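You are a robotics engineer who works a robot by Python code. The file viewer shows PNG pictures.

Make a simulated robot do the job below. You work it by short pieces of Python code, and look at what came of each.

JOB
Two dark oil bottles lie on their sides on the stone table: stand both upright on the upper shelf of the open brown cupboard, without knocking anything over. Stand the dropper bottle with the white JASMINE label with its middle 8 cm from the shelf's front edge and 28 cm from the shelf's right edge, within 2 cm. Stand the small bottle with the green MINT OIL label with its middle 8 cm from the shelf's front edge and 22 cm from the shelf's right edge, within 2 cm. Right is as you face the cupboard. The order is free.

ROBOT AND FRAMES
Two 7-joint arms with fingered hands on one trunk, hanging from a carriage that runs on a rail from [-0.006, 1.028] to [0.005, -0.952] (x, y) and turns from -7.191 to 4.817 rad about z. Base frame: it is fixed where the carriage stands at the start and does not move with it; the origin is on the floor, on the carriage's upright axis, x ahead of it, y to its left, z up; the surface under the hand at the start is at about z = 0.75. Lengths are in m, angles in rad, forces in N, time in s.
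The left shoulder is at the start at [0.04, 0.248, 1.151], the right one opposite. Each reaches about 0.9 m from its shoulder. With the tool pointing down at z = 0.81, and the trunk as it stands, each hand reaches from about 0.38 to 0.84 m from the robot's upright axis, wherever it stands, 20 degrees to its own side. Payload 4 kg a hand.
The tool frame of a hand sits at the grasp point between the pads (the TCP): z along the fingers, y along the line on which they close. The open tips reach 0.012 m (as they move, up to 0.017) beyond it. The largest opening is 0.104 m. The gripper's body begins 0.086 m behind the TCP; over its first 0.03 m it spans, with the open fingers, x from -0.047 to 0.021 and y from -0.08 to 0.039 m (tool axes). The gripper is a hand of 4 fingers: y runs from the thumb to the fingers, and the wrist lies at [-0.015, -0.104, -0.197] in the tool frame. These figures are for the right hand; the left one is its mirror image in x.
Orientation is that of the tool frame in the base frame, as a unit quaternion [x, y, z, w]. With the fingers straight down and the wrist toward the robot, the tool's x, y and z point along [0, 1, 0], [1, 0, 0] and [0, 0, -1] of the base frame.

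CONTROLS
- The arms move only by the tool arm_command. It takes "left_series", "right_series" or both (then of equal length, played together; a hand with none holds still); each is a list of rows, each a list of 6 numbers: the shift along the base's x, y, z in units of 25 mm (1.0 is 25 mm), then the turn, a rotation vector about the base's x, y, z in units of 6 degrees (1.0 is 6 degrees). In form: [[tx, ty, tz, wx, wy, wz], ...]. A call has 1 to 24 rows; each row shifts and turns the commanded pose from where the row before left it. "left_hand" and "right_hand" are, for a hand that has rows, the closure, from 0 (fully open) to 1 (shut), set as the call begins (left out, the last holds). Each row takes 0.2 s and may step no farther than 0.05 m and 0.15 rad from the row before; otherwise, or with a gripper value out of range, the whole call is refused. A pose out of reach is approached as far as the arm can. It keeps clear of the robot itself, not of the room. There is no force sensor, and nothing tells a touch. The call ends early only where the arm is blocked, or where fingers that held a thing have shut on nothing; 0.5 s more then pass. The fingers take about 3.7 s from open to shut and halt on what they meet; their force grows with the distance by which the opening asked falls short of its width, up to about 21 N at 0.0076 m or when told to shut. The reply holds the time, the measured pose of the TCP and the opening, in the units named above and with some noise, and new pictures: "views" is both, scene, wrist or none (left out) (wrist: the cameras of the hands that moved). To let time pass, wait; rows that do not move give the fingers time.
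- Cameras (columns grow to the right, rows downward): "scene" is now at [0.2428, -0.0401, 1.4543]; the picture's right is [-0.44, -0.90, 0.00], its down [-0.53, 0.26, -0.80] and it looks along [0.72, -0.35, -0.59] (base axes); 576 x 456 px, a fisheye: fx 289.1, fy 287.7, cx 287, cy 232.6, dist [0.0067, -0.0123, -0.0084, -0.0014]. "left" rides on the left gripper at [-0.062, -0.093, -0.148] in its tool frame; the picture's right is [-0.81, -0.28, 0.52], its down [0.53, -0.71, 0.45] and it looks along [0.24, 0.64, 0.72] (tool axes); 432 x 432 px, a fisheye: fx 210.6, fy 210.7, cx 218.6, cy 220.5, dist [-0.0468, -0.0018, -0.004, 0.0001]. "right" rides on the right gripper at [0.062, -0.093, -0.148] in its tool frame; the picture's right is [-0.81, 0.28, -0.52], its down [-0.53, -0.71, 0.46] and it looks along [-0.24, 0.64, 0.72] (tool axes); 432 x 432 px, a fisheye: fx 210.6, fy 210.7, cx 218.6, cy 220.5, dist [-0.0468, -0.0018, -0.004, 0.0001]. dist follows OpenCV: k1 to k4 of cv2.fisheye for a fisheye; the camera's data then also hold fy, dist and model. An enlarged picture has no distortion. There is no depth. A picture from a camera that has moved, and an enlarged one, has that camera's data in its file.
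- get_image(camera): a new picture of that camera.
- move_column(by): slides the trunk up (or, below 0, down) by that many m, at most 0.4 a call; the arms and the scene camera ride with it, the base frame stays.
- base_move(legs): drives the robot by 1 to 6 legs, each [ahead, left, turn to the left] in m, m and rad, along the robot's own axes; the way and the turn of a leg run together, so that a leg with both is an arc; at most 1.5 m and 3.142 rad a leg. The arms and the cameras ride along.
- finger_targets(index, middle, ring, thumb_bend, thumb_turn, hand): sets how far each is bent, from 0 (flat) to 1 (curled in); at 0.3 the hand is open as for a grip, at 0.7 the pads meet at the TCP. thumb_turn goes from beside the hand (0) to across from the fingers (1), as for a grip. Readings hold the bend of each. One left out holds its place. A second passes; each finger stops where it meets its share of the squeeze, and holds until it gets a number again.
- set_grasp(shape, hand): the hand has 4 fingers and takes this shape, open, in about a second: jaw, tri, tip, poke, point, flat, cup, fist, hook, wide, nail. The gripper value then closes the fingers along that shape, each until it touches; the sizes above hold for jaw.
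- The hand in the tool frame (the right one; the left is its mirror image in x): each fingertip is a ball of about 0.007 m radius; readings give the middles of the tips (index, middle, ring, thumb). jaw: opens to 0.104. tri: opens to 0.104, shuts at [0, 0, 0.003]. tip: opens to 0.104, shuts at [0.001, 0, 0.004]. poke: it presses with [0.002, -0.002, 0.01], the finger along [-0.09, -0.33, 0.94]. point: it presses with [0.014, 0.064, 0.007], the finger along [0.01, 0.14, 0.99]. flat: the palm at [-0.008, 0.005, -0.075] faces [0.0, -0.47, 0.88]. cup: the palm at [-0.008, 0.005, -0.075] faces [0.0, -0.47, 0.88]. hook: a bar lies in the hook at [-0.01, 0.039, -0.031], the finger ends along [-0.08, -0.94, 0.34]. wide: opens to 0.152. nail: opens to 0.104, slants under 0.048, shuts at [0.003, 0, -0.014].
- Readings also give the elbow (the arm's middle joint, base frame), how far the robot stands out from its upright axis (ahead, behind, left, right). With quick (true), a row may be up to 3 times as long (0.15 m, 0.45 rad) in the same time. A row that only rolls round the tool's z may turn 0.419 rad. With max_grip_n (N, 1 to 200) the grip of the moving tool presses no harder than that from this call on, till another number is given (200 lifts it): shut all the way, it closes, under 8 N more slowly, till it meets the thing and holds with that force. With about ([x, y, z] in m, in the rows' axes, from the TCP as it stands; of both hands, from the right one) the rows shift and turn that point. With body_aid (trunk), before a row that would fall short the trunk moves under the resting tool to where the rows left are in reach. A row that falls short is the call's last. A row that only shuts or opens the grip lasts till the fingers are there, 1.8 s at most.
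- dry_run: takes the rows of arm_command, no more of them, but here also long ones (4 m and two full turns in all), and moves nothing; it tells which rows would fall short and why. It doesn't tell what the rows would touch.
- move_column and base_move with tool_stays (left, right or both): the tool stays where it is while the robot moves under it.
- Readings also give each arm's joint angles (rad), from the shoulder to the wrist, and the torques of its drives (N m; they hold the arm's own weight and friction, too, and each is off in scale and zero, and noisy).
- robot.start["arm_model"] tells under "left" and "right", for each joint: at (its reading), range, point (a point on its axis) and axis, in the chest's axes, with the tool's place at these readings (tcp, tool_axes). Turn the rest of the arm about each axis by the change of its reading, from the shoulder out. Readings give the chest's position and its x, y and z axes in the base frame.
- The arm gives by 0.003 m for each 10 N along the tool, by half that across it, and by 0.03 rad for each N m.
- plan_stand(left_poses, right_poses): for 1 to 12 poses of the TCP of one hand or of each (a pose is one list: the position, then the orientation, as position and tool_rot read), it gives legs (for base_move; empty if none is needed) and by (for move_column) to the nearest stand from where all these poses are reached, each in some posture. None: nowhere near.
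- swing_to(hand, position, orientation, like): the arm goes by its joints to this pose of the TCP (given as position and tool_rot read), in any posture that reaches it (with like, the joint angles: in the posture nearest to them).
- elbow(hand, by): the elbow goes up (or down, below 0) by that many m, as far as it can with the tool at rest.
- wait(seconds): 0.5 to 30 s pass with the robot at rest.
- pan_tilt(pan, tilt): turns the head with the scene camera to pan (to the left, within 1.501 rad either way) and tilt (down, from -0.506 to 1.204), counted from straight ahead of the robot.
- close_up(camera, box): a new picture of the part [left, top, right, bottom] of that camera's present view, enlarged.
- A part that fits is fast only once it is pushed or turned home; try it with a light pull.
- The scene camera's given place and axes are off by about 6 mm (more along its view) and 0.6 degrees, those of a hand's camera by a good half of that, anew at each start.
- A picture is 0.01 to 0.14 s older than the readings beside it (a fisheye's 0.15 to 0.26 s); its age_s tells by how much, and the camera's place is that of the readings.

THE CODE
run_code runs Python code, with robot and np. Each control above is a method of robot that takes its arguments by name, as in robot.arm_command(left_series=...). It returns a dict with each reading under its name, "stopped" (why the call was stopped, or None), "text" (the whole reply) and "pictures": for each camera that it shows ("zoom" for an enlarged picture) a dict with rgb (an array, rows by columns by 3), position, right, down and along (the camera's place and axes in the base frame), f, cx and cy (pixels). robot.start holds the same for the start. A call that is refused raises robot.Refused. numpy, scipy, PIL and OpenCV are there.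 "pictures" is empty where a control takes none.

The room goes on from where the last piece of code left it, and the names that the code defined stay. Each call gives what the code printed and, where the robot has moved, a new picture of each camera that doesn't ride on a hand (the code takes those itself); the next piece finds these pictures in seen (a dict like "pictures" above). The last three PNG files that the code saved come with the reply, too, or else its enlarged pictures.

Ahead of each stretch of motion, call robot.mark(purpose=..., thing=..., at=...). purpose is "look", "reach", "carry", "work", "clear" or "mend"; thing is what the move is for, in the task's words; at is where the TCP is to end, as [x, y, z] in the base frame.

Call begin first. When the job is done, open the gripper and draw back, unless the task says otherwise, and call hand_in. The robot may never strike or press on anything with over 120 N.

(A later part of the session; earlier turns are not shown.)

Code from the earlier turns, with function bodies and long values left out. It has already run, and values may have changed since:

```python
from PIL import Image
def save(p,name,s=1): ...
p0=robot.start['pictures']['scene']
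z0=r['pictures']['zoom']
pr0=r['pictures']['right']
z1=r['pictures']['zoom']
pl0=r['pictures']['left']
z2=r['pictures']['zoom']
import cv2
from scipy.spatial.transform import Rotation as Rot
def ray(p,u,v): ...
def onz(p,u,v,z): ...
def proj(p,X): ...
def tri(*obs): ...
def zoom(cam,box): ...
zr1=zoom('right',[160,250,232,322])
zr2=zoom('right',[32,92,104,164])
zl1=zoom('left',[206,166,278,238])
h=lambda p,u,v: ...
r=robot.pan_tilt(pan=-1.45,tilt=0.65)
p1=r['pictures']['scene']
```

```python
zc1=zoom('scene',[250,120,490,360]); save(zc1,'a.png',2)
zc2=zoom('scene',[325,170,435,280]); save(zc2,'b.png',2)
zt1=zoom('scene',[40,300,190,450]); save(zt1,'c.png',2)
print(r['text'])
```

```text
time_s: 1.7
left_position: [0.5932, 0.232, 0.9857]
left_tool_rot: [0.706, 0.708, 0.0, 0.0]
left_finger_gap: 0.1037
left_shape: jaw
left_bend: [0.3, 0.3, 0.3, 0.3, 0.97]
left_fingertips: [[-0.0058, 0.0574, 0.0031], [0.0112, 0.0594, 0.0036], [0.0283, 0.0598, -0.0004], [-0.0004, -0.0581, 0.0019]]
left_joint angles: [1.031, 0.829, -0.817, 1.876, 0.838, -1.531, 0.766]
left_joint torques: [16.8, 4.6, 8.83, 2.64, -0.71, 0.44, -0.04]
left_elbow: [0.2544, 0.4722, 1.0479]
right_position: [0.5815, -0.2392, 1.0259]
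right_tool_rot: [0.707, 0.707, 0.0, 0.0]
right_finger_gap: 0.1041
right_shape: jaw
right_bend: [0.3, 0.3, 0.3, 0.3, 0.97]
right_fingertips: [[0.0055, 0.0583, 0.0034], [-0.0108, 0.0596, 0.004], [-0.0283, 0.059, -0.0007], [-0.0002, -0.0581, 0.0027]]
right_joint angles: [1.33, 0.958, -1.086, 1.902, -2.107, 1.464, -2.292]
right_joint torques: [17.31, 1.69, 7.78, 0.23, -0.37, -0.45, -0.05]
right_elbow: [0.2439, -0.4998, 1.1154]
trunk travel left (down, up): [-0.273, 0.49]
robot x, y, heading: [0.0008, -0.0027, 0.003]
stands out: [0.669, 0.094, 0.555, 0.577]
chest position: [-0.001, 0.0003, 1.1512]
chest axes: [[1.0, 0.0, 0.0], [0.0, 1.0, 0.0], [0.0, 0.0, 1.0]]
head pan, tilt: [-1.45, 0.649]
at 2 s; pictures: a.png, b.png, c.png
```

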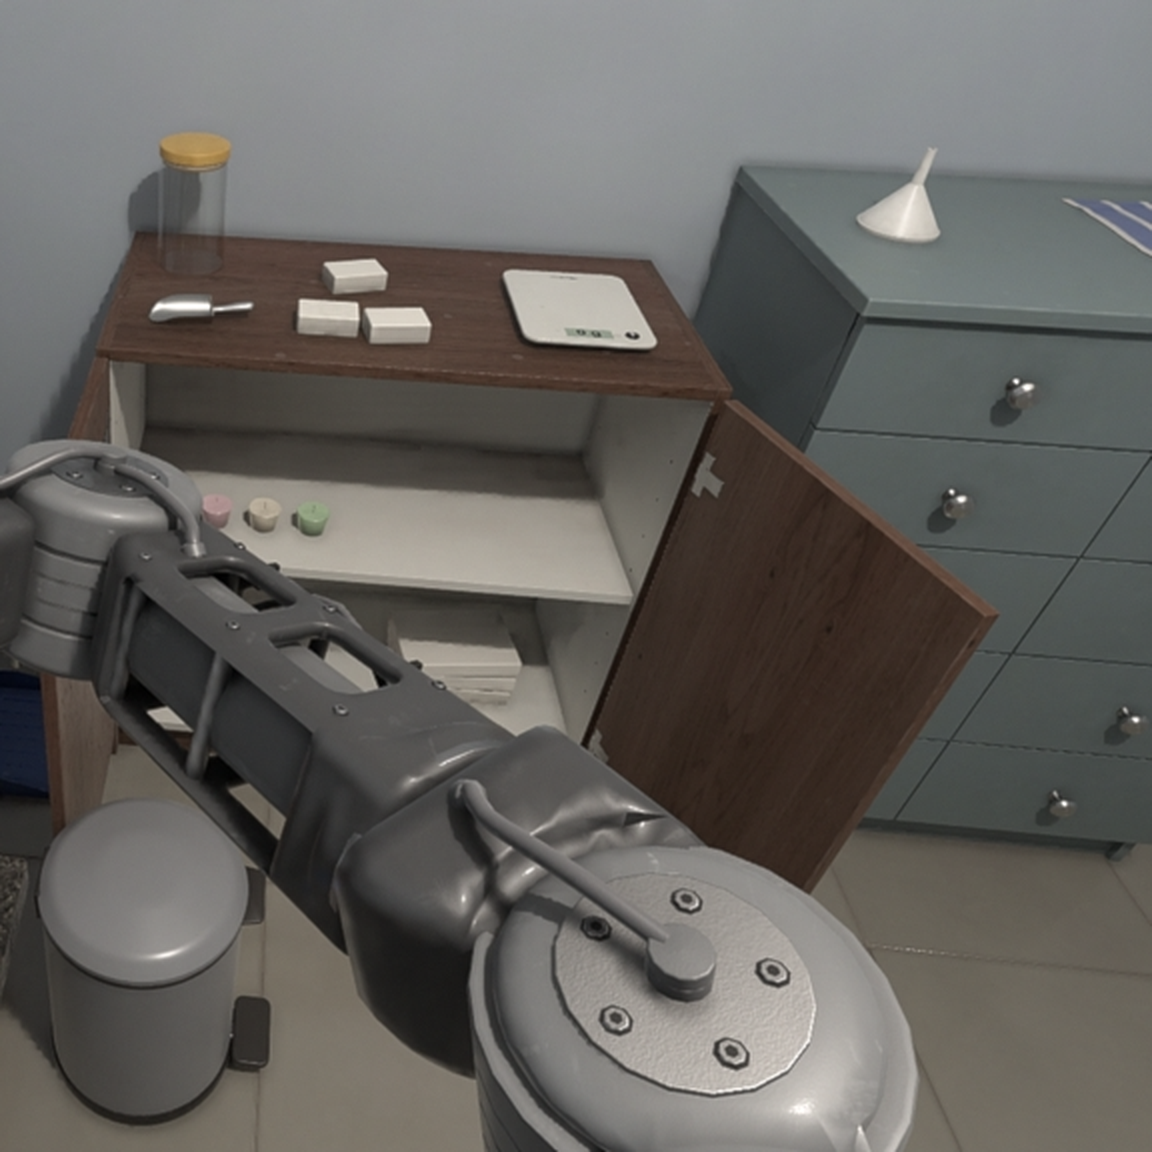

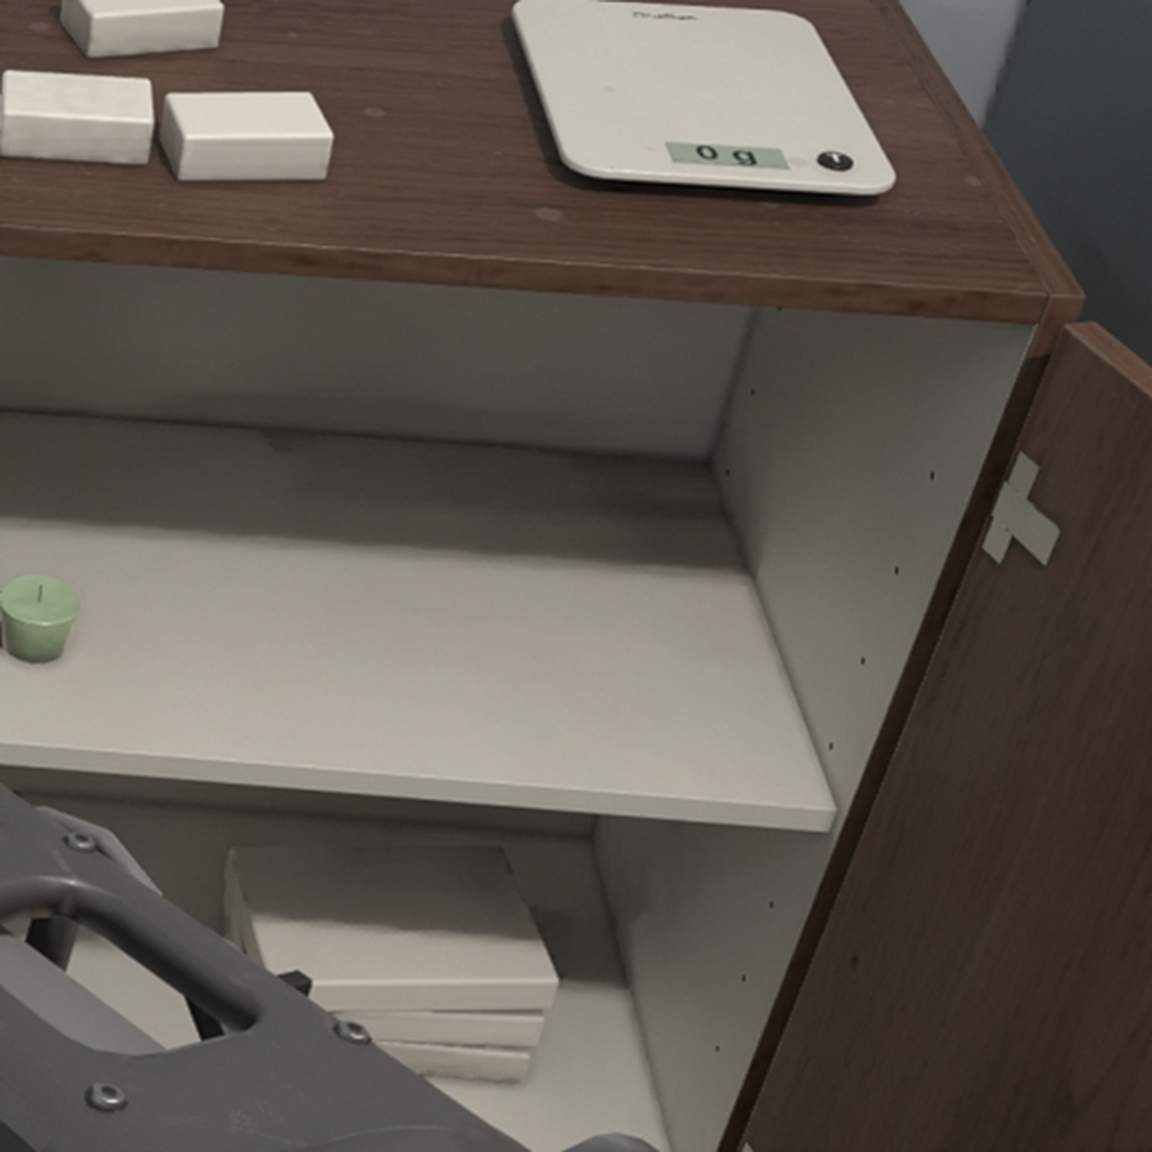

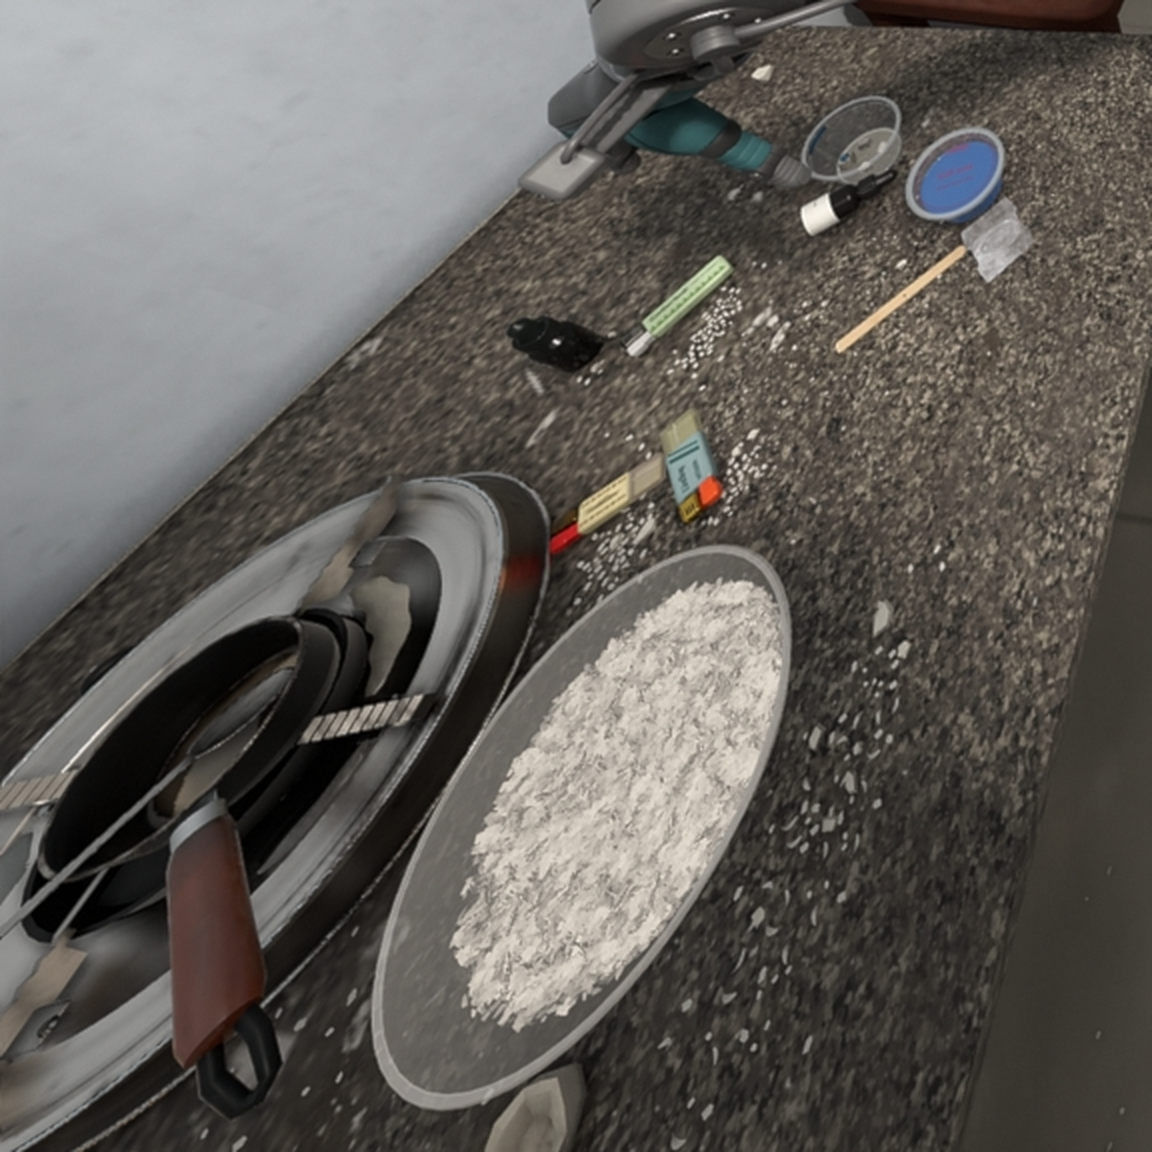

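```python
DB=[]
def reg(p,cam,tag):
    p['cam']=cam; p['tag']=tag; DB.append(p); return p
for p in (z0,z1,z2): reg(p,'scene','s0')
p0['cam']='scene';p1['cam']='scene';pr0['cam']='right';pl0['cam']='left'
for p in (zc1,zc2): p['cam']='scene'
reg(zt1,'scene','s1'); reg(zr1,'right','r0'); reg(zr2,'right','r0'); reg(zl1,'left','l0')
def zoom(cam,box,tag=None):
    p=robot.close_up(camera=cam,box=[int(round(b)) for b in box])['pictures']['zoom']; p['cam']=cam
    if tag: reg(p,cam,tag)
    return p
for b in ([85,320,181,416],[150,320,246,416],[130,360,226,456],[40,340,136,436]): zoom('scene',b,'s1')
for b in ([120,170,220,270],[100,250,200,350],[160,310,260,410],[40,260,140,360],[70,190,170,290],[10,150,90,230],[20,110,100,190]): zoom('right',b,'r0')
for b in ([250,200,350,300],[270,260,370,360],[340,100,420,180],[200,130,300,230],[330,250,410,330],[350,140,430,220]): zoom('left',b,'l0')
CAL={c:np.zeros(6) for c in ('scene','left','right')}
def cal(p,C=None):
    C=C or CAL
    c=C[p['cam']]; R=np.array([p['right'],p['down'],p['along']]).T
    U,_,Vt=np.linalg.svd(R); R=U@Vt
    R2=R@Rot.from_rotvec(c[:3]).as_matrix()
    q=dict(p); q['right'],q['down'],q['along']=R2.T; q['position']=np.array(p['position'])+R@c[3:]
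    return q
def projN(p,X):
    X=np.asarray(X,float)-np.array(p['position'])
    x,y,z=X@np.array(p['right']),X@np.array(p['down']),X@np.array(p['along'])
    if p.get('model')=='fisheye':
        r=np.hypot(x,y)+1e-12; t=np.arctan2(r,z); k=p['dist']
        td=t*(1+k[0]*t**2+k[1]*t**4+k[2]*t**6+k[3]*t**8)
        return np.stack([p['cx']+p['f']*td*x/r,p['cy']+p['fy']*td*y/r],-1)
    z=np.where(z>1e-3,z,1e-3)
    return np.stack([p['cx']+p['f']*x/z,p['cy']+p['f']*y/z],-1)
def ortho(p,x0,x1,y0,y1,z,res):
    # rows: x from x1 down to x0; cols: y from y1 down to y0
    xs=np.arange(x1,x0,-res); ys=np.arange(y1,y0,-res)
    X=np.stack([*np.meshgrid(xs,ys,indexing='ij'),np.full((len(xs),len(ys)),z)],-1)
    uv=projN(p,X).astype(np.float32)
    im=cv2.remap(np.asarray(p['rgb']).astype(np.uint8),uv[...,0],uv[...,1],cv2.INTER_CUBIC)
    H,W=p['rgb'].shape[:2]
    m=(uv[...,0]>1)&(uv[...,0]<W-2)&(uv[...,1]>1)&(uv[...,1]<H-2)
    return im,m,X
def match_plane(pa,pb,z,reg_=(0.25,1.0,-0.65,0.45),res=0.001,P=24,S=34,step=36,thr=0.6):
    a,b=cal(pa),cal(pb)
    ia,ma,X=ortho(a,*reg_,z,res); ib,mb,_=ortho(b,*reg_,z,res)
    if (ma&mb).sum()<4000: return []
    def pre(i):
        g=cv2.cvtColor(i,cv2.COLOR_RGB2GRAY).astype(np.float32); g=np.log(g+10)
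        return cv2.GaussianBlur(g,(0,0),1.0)-cv2.GaussianBlur(g,(0,0),5)
    ga,gb=pre(ia),pre(ib); out=[]
    for i in range(P+S,ga.shape[0]-P-S-1,step):
        for j in range(P+S,ga.shape[1]-P-S-1,step):
            if not ma[i-P:i+P+1,j-P:j+P+1].all() or not mb[i,j]: continue
            c=cv2.matchTemplate(gb[i-P-S:i+P+S+1,j-P-S:j+P+S+1],ga[i-P:i+P+1,j-P:j+P+1],cv2.TM_CCOEFF_NORMED)
            _,mx,_,(cj,ci)=cv2.minMaxLoc(c)
            if mx<thr or min(ci,cj)<1 or max(ci,cj)>2*S-1: continue
            if not mb[i+ci-S-P:i+ci-S+P+1,j+cj-S-P:j+cj-S+P+1].all(): continue
            c2=c.copy(); c2[max(0,ci-4):ci+5,max(0,cj-4):cj+5]=0
            if c2.max()>0.6*mx: continue
            di=ci-S+0.5*(c[ci-1,cj]-c[ci+1,cj])/(c[ci-1,cj]-2*mx+c[ci+1,cj]); dj=cj-S+0.5*(c[ci,cj-1]-c[ci,cj+1])/(c[ci,cj-1]-2*mx+c[ci,cj+1])
            Xa=X[i,j]; Xb=Xa+np.array([-di*res,-dj*res,0])
            out.append((projN(a,Xa),projN(b,Xb),mx,Xb-Xa))
    return out
import time,itertools
t=time.time();M=[]
for pa,pb in itertools.combinations(DB,2):
    if pa['tag']==pb['tag']: continue
    o=match_plane(pa,pb,0.75)
    if o: M.append((pa,pb,np.array([k[0] for k in o]),np.array([k[1] for k in o]))); print(pa['tag'],pb['tag'],len(o),np.median([k[3] for k in o],0))
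print(time.time()-t)
```

```text
s0 s1 87 [ 0.0063 -0.0137  0.    ]
s0 r0 3 [-0.021  -0.0075  0.    ]
s0 s1 48 [ 0.0063 -0.0139  0.    ]
s0 s1 10 [ 0.0053 -0.0147  0.    ]
s0 s1 24 [ 0.0051 -0.0136  0.    ]
s0 s1 72 [ 0.0059 -0.0135  0.    ]
s0 r0 32 [-0.0248 -0.0088  0.    ]
s0 r0 20 [-0.0187 -0.0083  0.    ]
s0 r0 6 [-0.0172 -0.0077  0.    ]
s0 r0 16 [-0.0177 -0.0079  0.    ]
s0 r0 26 [-0.0207 -0.0094  0.    ]
s0 r0 22 [-0.026  -0.0077  0.    ]
s0 l0 38 [-0.0179 -0.0076  0.    ]
s0 l0 41 [-0.0173 -0.008   0.    ]
s0 r0 15 [-0.0298 -0.0201  0.    ]
s0 l0 5 [-0.0269 -0.0157  0.    ]
s0 r0 16 [-0.0296 -0.0196  0.    ]
s0 r0 17 [-0.0297 -0.0194  0.    ]
s0 l0 12 [-0.0177 -0.013   0.    ]
s0 l0 5 [-0.0268 -0.0145  0.    ]
s0 l0 2 [-0.0165 -0.0134  0.    ]
s0 l0 4 [-0.0251 -0.0144  0.    ]
s0 s1 19 [ 0.0079 -0.0142  0.    ]
s0 r0 4 [-0.0224 -0.0072  0.    ]
s0 s1 23 [ 0.0074 -0.0141  0.    ]
s0 s1 7 [ 0.0075 -0.0138  0.    ]
s0 s1 17 [ 0.0074 -0.0141  0.    ]
s0 r0 5 [-0.0229 -0.0077  0.    ]
s0 r0 6 [-0.0194 -0.0079  0.    ]
s0 r0 1 [-0.0184 -0.0073  0.    ]
s0 r0 1 [-0.0194 -0.0082  0.    ]
s0 l0 9 [-0.0167 -0.0064  0.    ]
s0 l0 9 [-0.0163 -0.0066  0.    ]
s1 r0 3 [-0.0291  0.0065  0.    ]
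s1 r0 23 [-0.0308  0.0041  0.    ]
s1 r0 21 [-0.0238  0.0052  0.    ]
s1 r0 30 [-0.0231  0.0092  0.    ]
s1 r0 55 [-0.0202  0.0049  0.    ]
s1 r0 26 [-0.0261  0.0035  0.    ]
s1 r0 16 [-0.0307  0.004   0.    ]
s1 l0 38 [-0.0262  0.0074  0.    ]
s1 l0 4 [-0.0165  0.0019  0.    ]
s1 l0 43 [-0.0253  0.006   0.    ]
r0 s1 3 [ 0.0259 -0.006   0.    ]
r0 s1 3 [ 0.0256 -0.006   0.    ]
r0 s1 3 [ 0.0263 -0.0064  0.    ]
r0 l0 1 [0.0051 0.0004 0.    ]
r0 l0 1 [0.0053 0.0003 0.    ]
r0 l0 6 [0.0055 0.0078 0.    ]
r0 l0 3 [0.0034 0.0055 0.    ]
r0 l0 7 [0.0058 0.0077 0.    ]
r0 l0 5 [0.0072 0.0075 0.    ]
l0 r0 7 [-0.0052 -0.0071  0.    ]
l0 r0 7 [-0.0052 -0.0073  0.    ]
s1 r0 7 [-0.0287  0.0053  0.    ]
s1 r0 19 [-0.0233  0.0054  0.    ]
s1 r0 9 [-0.0236  0.0089  0.    ]
s1 r0 16 [-0.0223  0.0058  0.    ]
s1 r0 6 [-0.0246  0.0047  0.    ]
s1 l0 17 [-0.0244  0.0076  0.    ]
s1 l0 18 [-0.0236  0.0074  0.    ]
s1 r0 2 [-0.0221  0.0059  0.    ]
s1 r0 30 [-0.0223  0.0088  0.    ]
s1 r0 16 [-0.0198  0.0067  0.    ]
s1 r0 15 [-0.023   0.0054  0.    ]
s1 r0 10 [-0.021   0.0067  0.    ]
s1 r0 43 [-0.0197  0.0054  0.    ]
s1 r0 1 [-0.0237  0.0049  0.    ]
s1 r0 24 [-0.03    0.0043  0.    ]
s1 r0 21 [-0.0237  0.0052  0.    ]
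s1 r0 3 [-0.0225  0.006   0.    ]
s1 r0 36 [-0.0209  0.0043  0.    ]
s1 r0 26 [-0.0261  0.0035  0.    ]
s1 r0 16 [-0.0305  0.004   0.    ]
s1 l0 33 [-0.0253  0.0062  0.    ]
s1 l0 4 [-0.0164  0.0019  0.    ]
s1 l0 39 [-0.0236  0.0058  0.    ]
r0 l0 19 [0.0063 0.0019 0.    ]
r0 l0 19 [0.0065 0.0018 0.    ]
r0 l0 4 [0.0049 0.0003 0.    ]
r0 l0 6 [0.005  0.0003 0.    ]
r0 l0 1 [ 0.0048 -0.0004  0.    ]
r0 l0 1 [0.0019 0.0002 0.    ]
r0 l0 2 [ 0.0045 -0.0002  0.    ]
r0 l0 10 [0.0051 0.0009 0.    ]
r0 l0 14 [0.0051 0.0005 0.    ]
r0 l0 9 [0.0033 0.0046 0.    ]
r0 l0 2 [0.0021 0.0042 0.    ]
r0 l0 18 [0.0066 0.0019 0.    ]
r0 l0 7 [0.0056 0.0071 0.    ]
r0 l0 3 [0.0028 0.0043 0.    ]
r0 l0 23 [0.007  0.0022 0.    ]
r0 l0 9 [0.0031 0.0049 0.    ]
r0 l0 2 [0.0022 0.0042 0.    ]
r0 l0 3 [0.0068 0.0034 0.    ]
r0 l0 7 [0.0057 0.0074 0.    ]
r0 l0 3 [0.0028 0.0044 0.    ]
r0 l0 8 [0.0071 0.0068 0.    ]
11.687172412872314
at 2 s; pictures: 029_zoom.png, 030_zoom.png, 031_zoom.png
```

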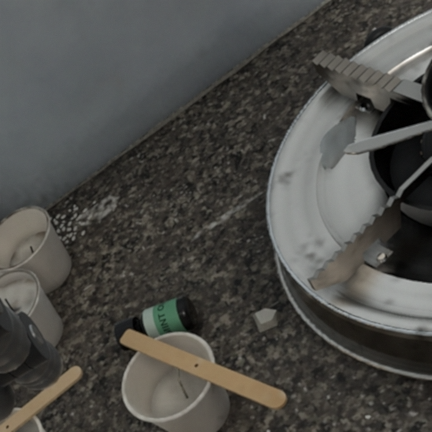

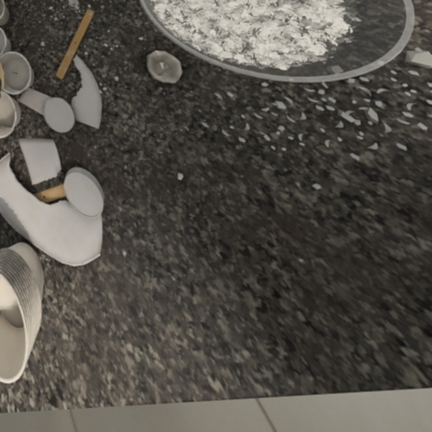

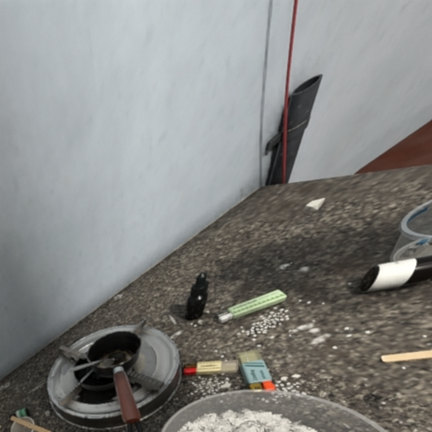

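```python
from scipy.optimize import least_squares
TAGC={}
def cal(p,C=None,T=None):
    C=C or CAL; T=TAGC if T is None else T
    c=C[p['cam']]+T.get(p.get('tag'),0); R=np.array([p['right'],p['down'],p['along']]).T
    U,_,Vt=np.linalg.svd(R); R=U@Vt
    R2=R@Rot.from_rotvec(c[:3]).as_matrix()
    q=dict(p); q['right'],q['down'],q['along']=R2.T; q['position']=np.array(p['position'])+R@c[3:]
    return q
def onzN(p,uv,z):
    d=np.c_[(uv[:,0]-p['cx'])/p['f'],(uv[:,1]-p['cy'])/p['f'],np.ones(len(uv))]@np.array([p['right'],p['down'],p['along']])
    return p['position']+d*((z-p['position'][2])/d[:,2:3])
cams=('scene','left','right')
PTS=[]  # free 3d points: list of obs lists [(p,u,v),...]
def bundle():
    global CAL,TAGC,ZT
    tags=sorted({p['tag'] for m in M for p in m[:2]}|{o[0]['tag'] for ob in PTS for o in ob})
    def un(x):
        return {c:x[6*i:6*i+6] for i,c in enumerate(cams)},{t:x[19+6*i:25+6*i] for i,t in enumerate(tags)},0.75+x[18]
    def f(x):
        C,T,z=un(x); out=[]
        cache={}
        def cc(p):
            if id(p) not in cache: cache[id(p)]=cal(p,C,T)
            return cache[id(p)]
        for pa,pb,ua,ub in M:
            e=(onzN(cc(pa),ua,z)-onzN(cc(pb),ub,z))[:,:2].ravel()/0.0005
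            out.append(e/(1+e**2/2)**0.35)
        for ob in PTS:
            o2=[(cc(p),u,v) for p,u,v in ob]; X,_=tri(*o2)
            for p,u,v in o2: out.append((projN(p,X)-[u,v])/p['f']/0.0008)
        for c in cams:
            s=1 if c=='scene' else 0.55
            out.append(C[c]/(s*np.array([.0105,.0105,.0105,.005,.005,.008])))
        for t in tags: out.append(T[t]/np.array([.002,.002,.002,.0007,.0007,.0007]))
        out.append([x[18]/0.006])
        return np.concatenate(out)
    x0=np.concatenate([CAL[c] for c in cams]+[[0]]+[TAGC.get(t,np.zeros(6)) for t in tags])
    s=least_squares(f,x0,x_scale=0.005)
    CAL,TAGC,ZT=un(s.x); sd=np.sqrt(np.diag(np.linalg.inv(s.jac.T@s.jac)))
    print('cost',s.cost,len(s.fun),'med',np.median(np.abs(s.fun)))
    for i,c in enumerate(cams): print(c,CAL[c],sd[6*i:6*i+6])
    print('z',ZT,sd[18]); 
    for t in tags: print(t,TAGC[t])
for p,t in ((p0,'s0'),(p1,'s1'),(pr0,'r0'),(pl0,'l0'),(zc1,'s1'),(zc2,'s1')): p['tag']=t
bundle()
h=lambda p,u,v:(cal(p),(u-0.5)/2,(v-0.5)/2)
print('stick hole',tri(h(z1,703,571),h(zl1,507,571),h(zr2,450,713)))
print('stick end far',tri(h(z1,625,490),h(zl1,288,478),h(zr2,472,672)))
print('stick end near',tri(h(z1,788,657),h(zl1,772,682),h(zr2,426,762)))
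print('mint base',tri(h(z1,770,466),h(zl1,486,415),h(zr2,550,732)))
print('mint cap',tri(h(z1,635,484),h(zl1,275,480),h(zr2,508,692)))
print('chunk',tri(h(z1,878,503),h(zl1,716,428)))
print('crumb',tri(h(z2,552,1017),h(zr1,49,690)))
print('crumb',tri(h(z2,768,1007),h(zr1,372,702)))
print('crumb',tri(h(z2,198,545),h(zr1,261,48)))
```

```text
cost 878.5747071203973 3059 med 0.3989437729717503
scene [-0.0114  0.0114 -0.0101  0.0012  0.0083  0.006 ] [0.0015 0.0029 0.0024 0.001  0.0021 0.0016]
left [ 0.0041  0.0015  0.0033  0.0068  0.0028 -0.0106] [0.0024 0.0023 0.0029 0.0018 0.0016 0.0026]
right [ 0.003  -0.003   0.002  -0.0035  0.0019 -0.0095] [0.0024 0.0023 0.0029 0.0018 0.0016 0.0025]
z 0.7685448900289734 0.003648157251704196
l0 [ 0.0005  0.0002  0.0004  0.0004  0.0002 -0.0003]
r0 [ 0.0004 -0.0004  0.0002 -0.0002  0.0001 -0.0002]
s0 [-0.0006  0.0007  0.0006  0.0004 -0.      0.0009]
s1 [ 0.0002 -0.0003 -0.0009 -0.0004  0.0002 -0.0008]
stick hole (array([0.7494, 0.2029, 0.812 ]), [0.0001, 0.0001, 0.0002])
stick end far (array([0.7951, 0.2298, 0.813 ]), [0.0007, 0.0006, 0.0011])
stick end near (array([0.7036, 0.1754, 0.8103]), [0.0008, 0.0006, 0.0003])
mint base (array([0.8152, 0.1959, 0.7766]), [0.0003, 0.0006, 0.0004])
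mint cap (array([0.8262, 0.2398, 0.7805]), [0.0008, 0.0015, 0.0011])
chunk (array([0.7858, 0.1604, 0.7693]), [0.0002, 0.0002])
crumb (array([ 0.5663, -0.2602,  0.7677]), [0.0002, 0.0002])
crumb (array([ 0.6404, -0.3818,  0.5696]), [0.007, 0.007])
crumb (array([ 0.6947, -0.243 ,  0.7676]), [0.0, 0.0])
at 2 s; pictures: none, as the robot has not moved
```

```python
zr3=zoom('right',[240,362,310,432]); zr3['tag']='r0'; save(zr3,'a.png',2)
zs3=zoom('scene',[70,320,166,416]); zs3['tag']='s1'; save(zs3,'b.png',2)
im,m,X=ortho(cal(p0),0.25,1.05,-0.7,0.5,ZT,0.001)
Image.fromarray(im).save('c.png')
print(tri(h(p1,571,345),h(p0,1092,520)),tri(h(p1,593,263),h(p0,1143,449)),tri(h(p1,541,365),h(p0,1060,523)))
for z in (0.7,0.75,0.8,0.85):
    print(z,[onz(*h(zc1,u,v),z) for u,v in ((97,350),(730,390),(650,261),(137,233),(997,614))])
print(onz(*h(zc1,118,752),0),onz(*h(zc1,140,1120),0))
```

```text
(array([ 0.3111, -1.2854,  0.8587]), [0.0012, 0.0012]) (array([ 0.2914, -1.5879,  0.9662]), [0.001, 0.001]) (array([ 0.3667, -1.2005,  0.8456]), [0.0019, 0.0019])
0.7 [array([ 0.4148, -1.4693,  0.7   ]), array([-0.4936, -1.4837,  0.7   ]), array([-0.4927, -1.9371,  0.7   ]), array([ 0.4163, -1.9218,  0.7   ]), array([-0.6324, -1.0258,  0.7   ])]
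0.75 [array([ 0.3984, -1.3765,  0.75  ]), array([-0.449 , -1.3899,  0.75  ]), array([-0.4481, -1.8129,  0.75  ]), array([ 0.3998, -1.7986,  0.75  ]), array([-0.5784, -0.9628,  0.75  ])]
0.8 [array([ 0.3819, -1.2837,  0.8   ]), array([-0.4043, -1.2962,  0.8   ]), array([-0.4035, -1.6886,  0.8   ]), array([ 0.3832, -1.6753,  0.8   ]), array([-0.5244, -0.8999,  0.8   ])]
0.85 [array([ 0.3654, -1.1909,  0.85  ]), array([-0.3597, -1.2024,  0.85  ]), array([-0.3589, -1.5643,  0.85  ]), array([ 0.3666, -1.5521,  0.85  ]), array([-0.4705, -0.8369,  0.85  ])]
[ 0.3643 -1.3037  0.    ] [ 0.2444 -0.6979  0.    ]
at 2 s; pictures: a.png, b.png, c.png
```

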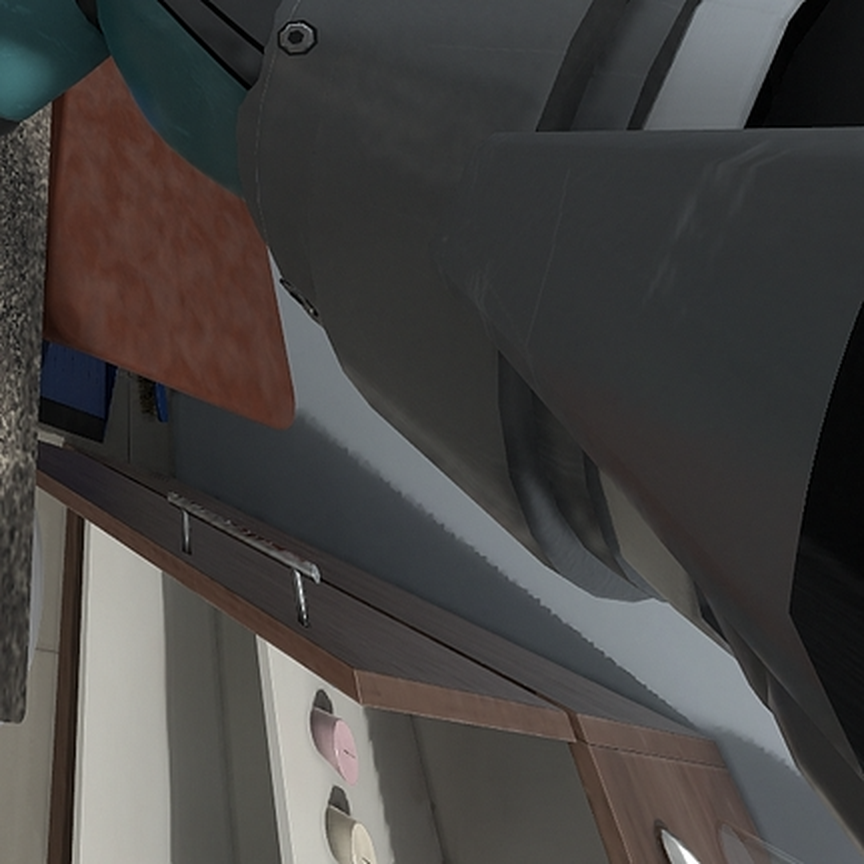

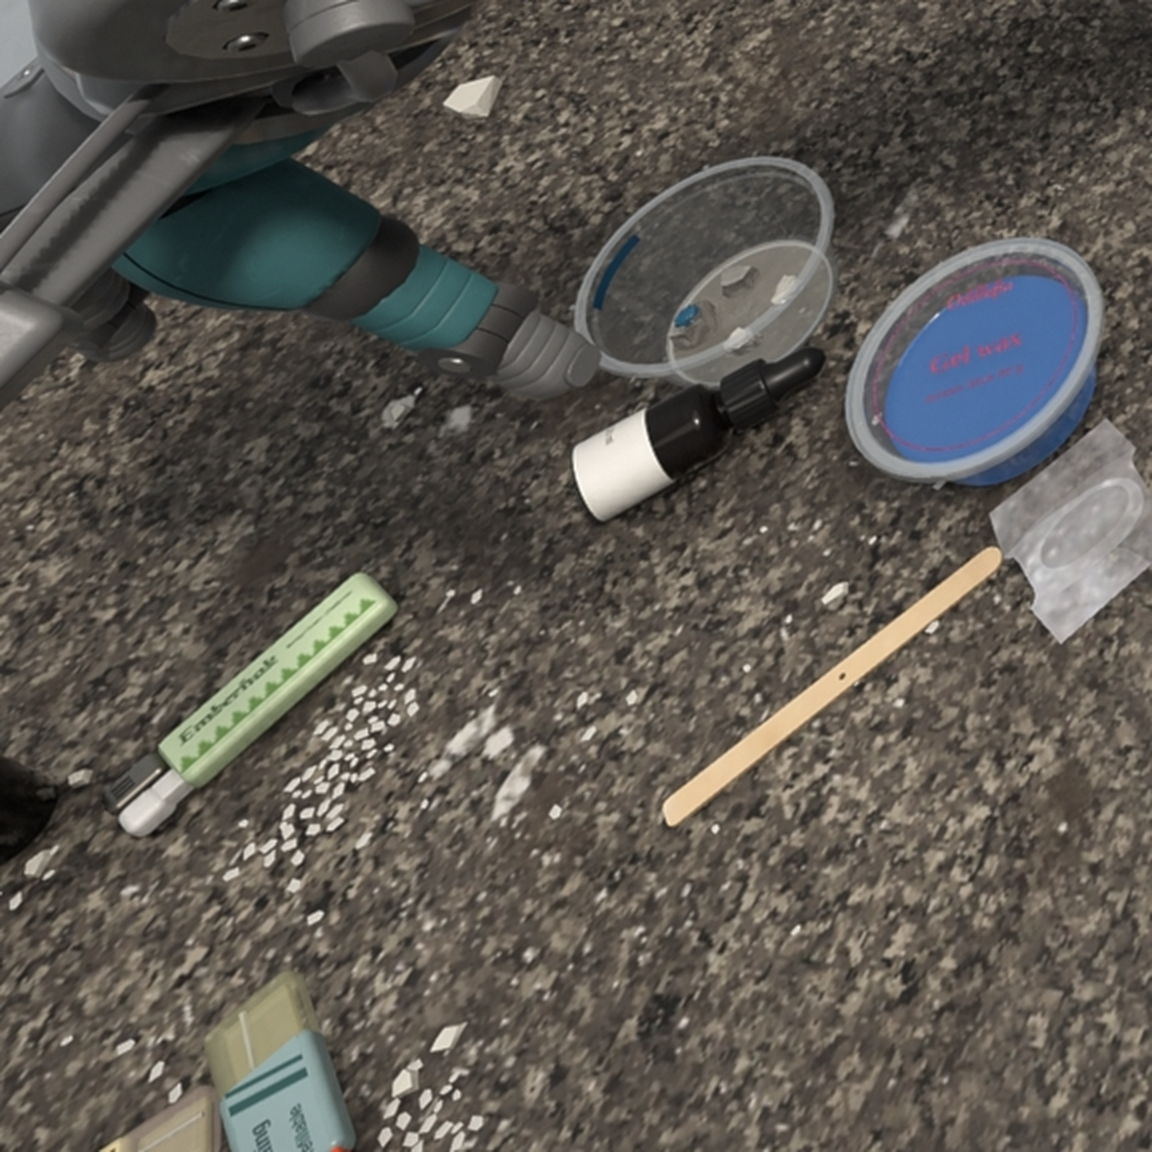

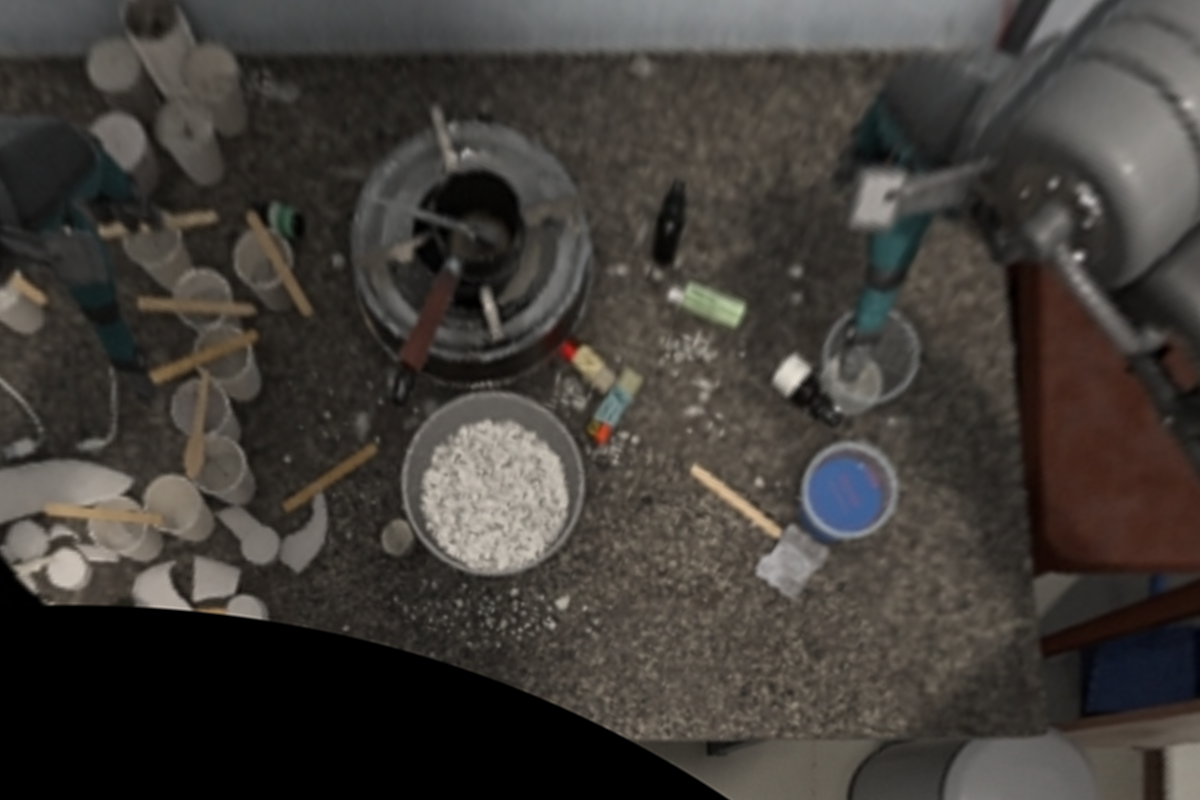

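```python
print('top FL',tri(h(zc1,97,350),h(zr3,578,712)))
print('top BL',tri(h(zc1,137,233),h(zr3,718,743)))
print('pink',tri(h(zc1,216,503),h(zr3,346,752)))
print('cream',tri(h(zc1,264,508),h(zr3,362,855)))
for z in (0.48,0.5,0.52,0.54):
    print(z,[onz(*h(zc2,u,v),z) for u,v in ((835,811),(0,741),(711,461))])
# circle fit helper: horizontal circle through rim pixels in several views
def fit_circle(obs,x0):
    def f(x):
        return np.concatenate([[np.linalg.norm(onz(*h(p,u,v),x[2])[:2]-x[:2])-x[3] for u,v in pts] for p,pts in obs])
    s=least_squares(f,x0); return s.x,np.abs(s.fun).max()
print('clear rim',fit_circle([(z2,[(506,340),(700,187),(917,365),(715,524),(560,450),(860,470),(850,240)]),(zs3,[(575,325),(765,156),(834,215),(630,377),(660,195),(760,325)]),(zr1,[(700,146),(541,330),(580,215),(570,470)])],[0.67,-0.35,0.82,0.045]))
print('clear base',fit_circle([(z2,[(563,470),(833,480),(700,588)]),(zs3,[(667,350),(833,275),(790,240),(700,387)]),(zr1,[(503,400),(620,266),(545,517)])],[0.67,-0.35,0.77,0.03]))
print('gel rim',fit_circle([(z0,[(767,665),(1020,690),(885,565),(905,800)]),(zs3,[(846,400),(1105,315),(1025,238),(925,482)])],[0.55,-0.33,0.82,0.045]))
print('cup1 rim',fit_circle([(z1,[(564,612),(742,545),(700,506),(610,655)]),(zl1,[(284,635),(562,560),(465,471),(385,741)]),(zr2,[(379,687),(490,712),(420,671)])],[0.76,0.22,0.81,0.028]))
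print('cup2 rim',fit_circle([(z1,[(371,407),(540,345),(500,316),(410,437)]),(zr2,[(452,588),(538,612),(470,576),(520,626)])],[0.88,0.29,0.81,0.028]))
print('cup3 rim',fit_circle([(z1,[(467,290),(621,228),(590,206),(500,314)]),(zr2,[(537,599),(610,625),(553,589),(595,634)])],[0.94,0.27,0.81,0.028]))
print('stick2 end',tri(h(z1,520,535),h(zl1,158,587),h(zr2,428,642)))
print('spoon end',tri(h(z1,972,346),h(zr2,580,726)))
print('prong end',tri(h(z1,915,482),h(zr2,545,763)))
print('jas tip',tri(h(z2,752,630),h(zs3,824,355)),onz(*h(z2,752,630),ZT+0.015),onz(*h(zs3,824,355),ZT+0.015))
```

```text
top FL (array([ 0.3786, -1.2572,  0.8166]), [0.0026, 0.0026])
top BL (array([ 0.3796, -1.6343,  0.8195]), [0.0033, 0.0033])
pink (array([ 0.2206, -1.3625,  0.5156]), [0.0004, 0.0004])
cream (array([ 0.1489, -1.3681,  0.5101]), [0.0001, 0.0001])
0.48 [array([-0.3735, -1.2722,  0.48  ]), array([ 0.094 , -1.2698,  0.48  ]), array([-0.3749, -1.6302,  0.48  ])]
0.5 [array([-0.3622, -1.2476,  0.5   ]), array([ 0.0956, -1.2453,  0.5   ]), array([-0.3636, -1.5982,  0.5   ])]
0.52 [array([-0.351 , -1.2231,  0.52  ]), array([ 0.0971, -1.2208,  0.52  ]), array([-0.3523, -1.5662,  0.52  ])]
0.54 [array([-0.3397, -1.1985,  0.54  ]), array([ 0.0987, -1.1963,  0.54  ]), array([-0.341 , -1.5342,  0.54  ])]
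clear rim (array([ 0.6632, -0.3496,  0.8128,  0.0441]), np.float64(0.0017991255336215484))
clear base (array([ 0.6612, -0.3483,  0.773 ,  0.0301]), np.float64(0.0008159735186553212))
gel rim (array([ 0.5389, -0.3312,  0.8085,  0.0452]), np.float64(0.000804388534192152))
cup1 rim (array([0.7564, 0.2194, 0.8093, 0.0272]), np.float64(0.0005084498689656713))
cup2 rim (array([0.8828, 0.2934, 0.8085, 0.0274]), np.float64(0.0020821737929669452))
cup3 rim (array([0.9324, 0.2692, 0.8089, 0.0272]), np.float64(0.0019133740677463318))
stick2 end (array([0.7946, 0.2628, 0.8108]), [0.0007, 0.0011, 0.0017])
spoon end (array([0.746 , 0.0964, 0.8824]), [0.0, 0.0])
prong end (array([0.7476, 0.1326, 0.8225]), [0.0009, 0.0009])
jas tip (array([ 0.6174, -0.3347,  0.7788]), [0.0011, 0.0011]) [ 0.6156 -0.3336  0.7835] [ 0.6133 -0.332   0.7835]
at 2 s; pictures: none, as the robot has not moved
```

```python
def ray_line(o,d,c,a):
    n=np.cross(d,a); nn=np.linalg.norm(n)
    dist=abs((c-o)@n)/nn
    s=np.cross(c-o,d)@n/nn**2
    return dist,s
def fit_lying(obs,x0,zt,freez=False):
    c0=np.array(x0[:2])
    def ax(x):
        a=np.array([np.cos(x[1]),np.sin(x[1]),0]); c=np.r_[c0+x[0]*np.array([-a[1],a[0]]),zt+x[2]+x[3]]
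        return c,a
    def f(x):
        c,a=ax(x)
        return np.r_[[ray_line(*ray(*h(p,u,v)),c,a)[0]-x[2] for p,pts in obs for u,v in pts],x[3]*(0.001 if freez else 10)]
    s=least_squares(f,[0,x0[2],x0[3],0]); c,a=ax(s.x)
    print('c',c,'a',a,'ang',np.degrees(s.x[1]),'r',s.x[2],'res',np.abs(s.fun).max())
    return c,a,s.x[2]
jo=[(z2,[(412,458),(515,488),(376,597),(478,626)]),(zr1,[(322,228),(358,336),(459,178),(497,283),(517,355),(380,398)]),(zs3,[(579,446),(646,410),(605,520),(672,482)])]
jc,ja,jr=fit_lying(jo,[0.66,-0.29,-2.35,0.015],ZT)
for n,p,u,v in (('base',z2,385,527),('base',zr1,388,188),('tip',z2,752,630),('tip',zs3,824,355),('lab0',z2,412,458),('lab0',z2,376,597),('lab1',z2,515,488),('lab1',z2,478,626),('lab1',zr1,358,336),('lab1',zr1,497,283),('lab0',zr1,322,228),('lab0',zr1,459,178),('sh',zr1,517,360),('cap0',zr1,518,403),('cap1',zr1,538,466),('cap0',z2,618,540),('cap1',z2,674,558),('cap1',z2,645,660),('bulb',z2,720,657)):
    print(n,np.round(ray_line(*ray(*h(p,u,v)),jc,ja),4))
mo=[(z1,[(697,446),(754,439),(690,504),(750,499)]),(zl1,[(355,402),(446,369)]),(zr2,[(528,696),(552,718),(512,710),(533,733)])]
mc,ma,mr=fit_lying(mo,[0.82,0.215,1.3,0.01],ZT)
fit_lying(mo,[0.82,0.215,1.3,0.01],ZT,True)
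for n,p,u,v in (('base',z1,772,439),('base',zl1,470,362),('lab0',z1,754,439),('lab0',zl1,446,369),('lab1',z1,697,446),('lab1',zl1,355,402),('cap0',zl1,328,424),('cap1',zl1,270,442),('cap1',z1,636,459),('cap0',z1,675,454)):
    print(n,np.round(ray_line(*ray(*h(p,u,v)),mc,ma),4))
zh1=zoom('right',[170,160,350,340]); zh1['tag']='r0'; save(zh1,'a.png',2)
zh2=zoom('scene',[25,275,110,360]); zh2['tag']='s1'; save(zh2,'b.png',2)
```

```text
c [ 0.6594 -0.2894  0.783 ] a [-0.712  -0.7022  0.    ] ang -135.39930308584496 r 0.014455415711581926 res 0.0008128176885181006
base [ 0.0006 -0.0178]
base [ 0.0009 -0.0186]
tip [0.0009 0.0622]
tip [0.0013 0.0624]
lab0 [ 0.0146 -0.0161]
lab0 [ 0.0148 -0.0157]
lab1 [0.0148 0.0069]
lab1 [0.0144 0.0069]
lab1 [0.0142 0.0068]
lab1 [0.0151 0.0074]
lab0 [ 0.0141 -0.0159]
lab0 [ 0.0151 -0.0152]
sh [0.0137 0.0229]
cap0 [0.011  0.0307]
cap1 [0.0105 0.0433]
cap0 [0.0106 0.0308]
cap1 [0.0103 0.043 ]
cap1 [0.0111 0.0424]
bulb [0.0061 0.0572]
c [0.8197 0.2151 0.7788] a [0.2942 0.9557 0.    ] ang 72.89039391135027 r 0.010277053493250275 res 0.0014963072523804
c [0.8187 0.2154 0.7805] a [0.2971 0.9549 0.    ] ang 72.71803399641757 r 0.010177436688266097 res 0.0013131647941040103
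base [ 0.01   -0.0213]
base [ 0.0099 -0.0211]
lab0 [ 0.0108 -0.0147]
lab0 [ 0.0104 -0.016 ]
lab1 [0.0107 0.0059]
lab1 [0.0108 0.0041]
cap0 [0.0086 0.0111]
cap1 [0.0095 0.0242]
cap1 [0.0087 0.0276]
cap0 [0.0088 0.0136]
at 2 s; pictures: a.png, b.png
```

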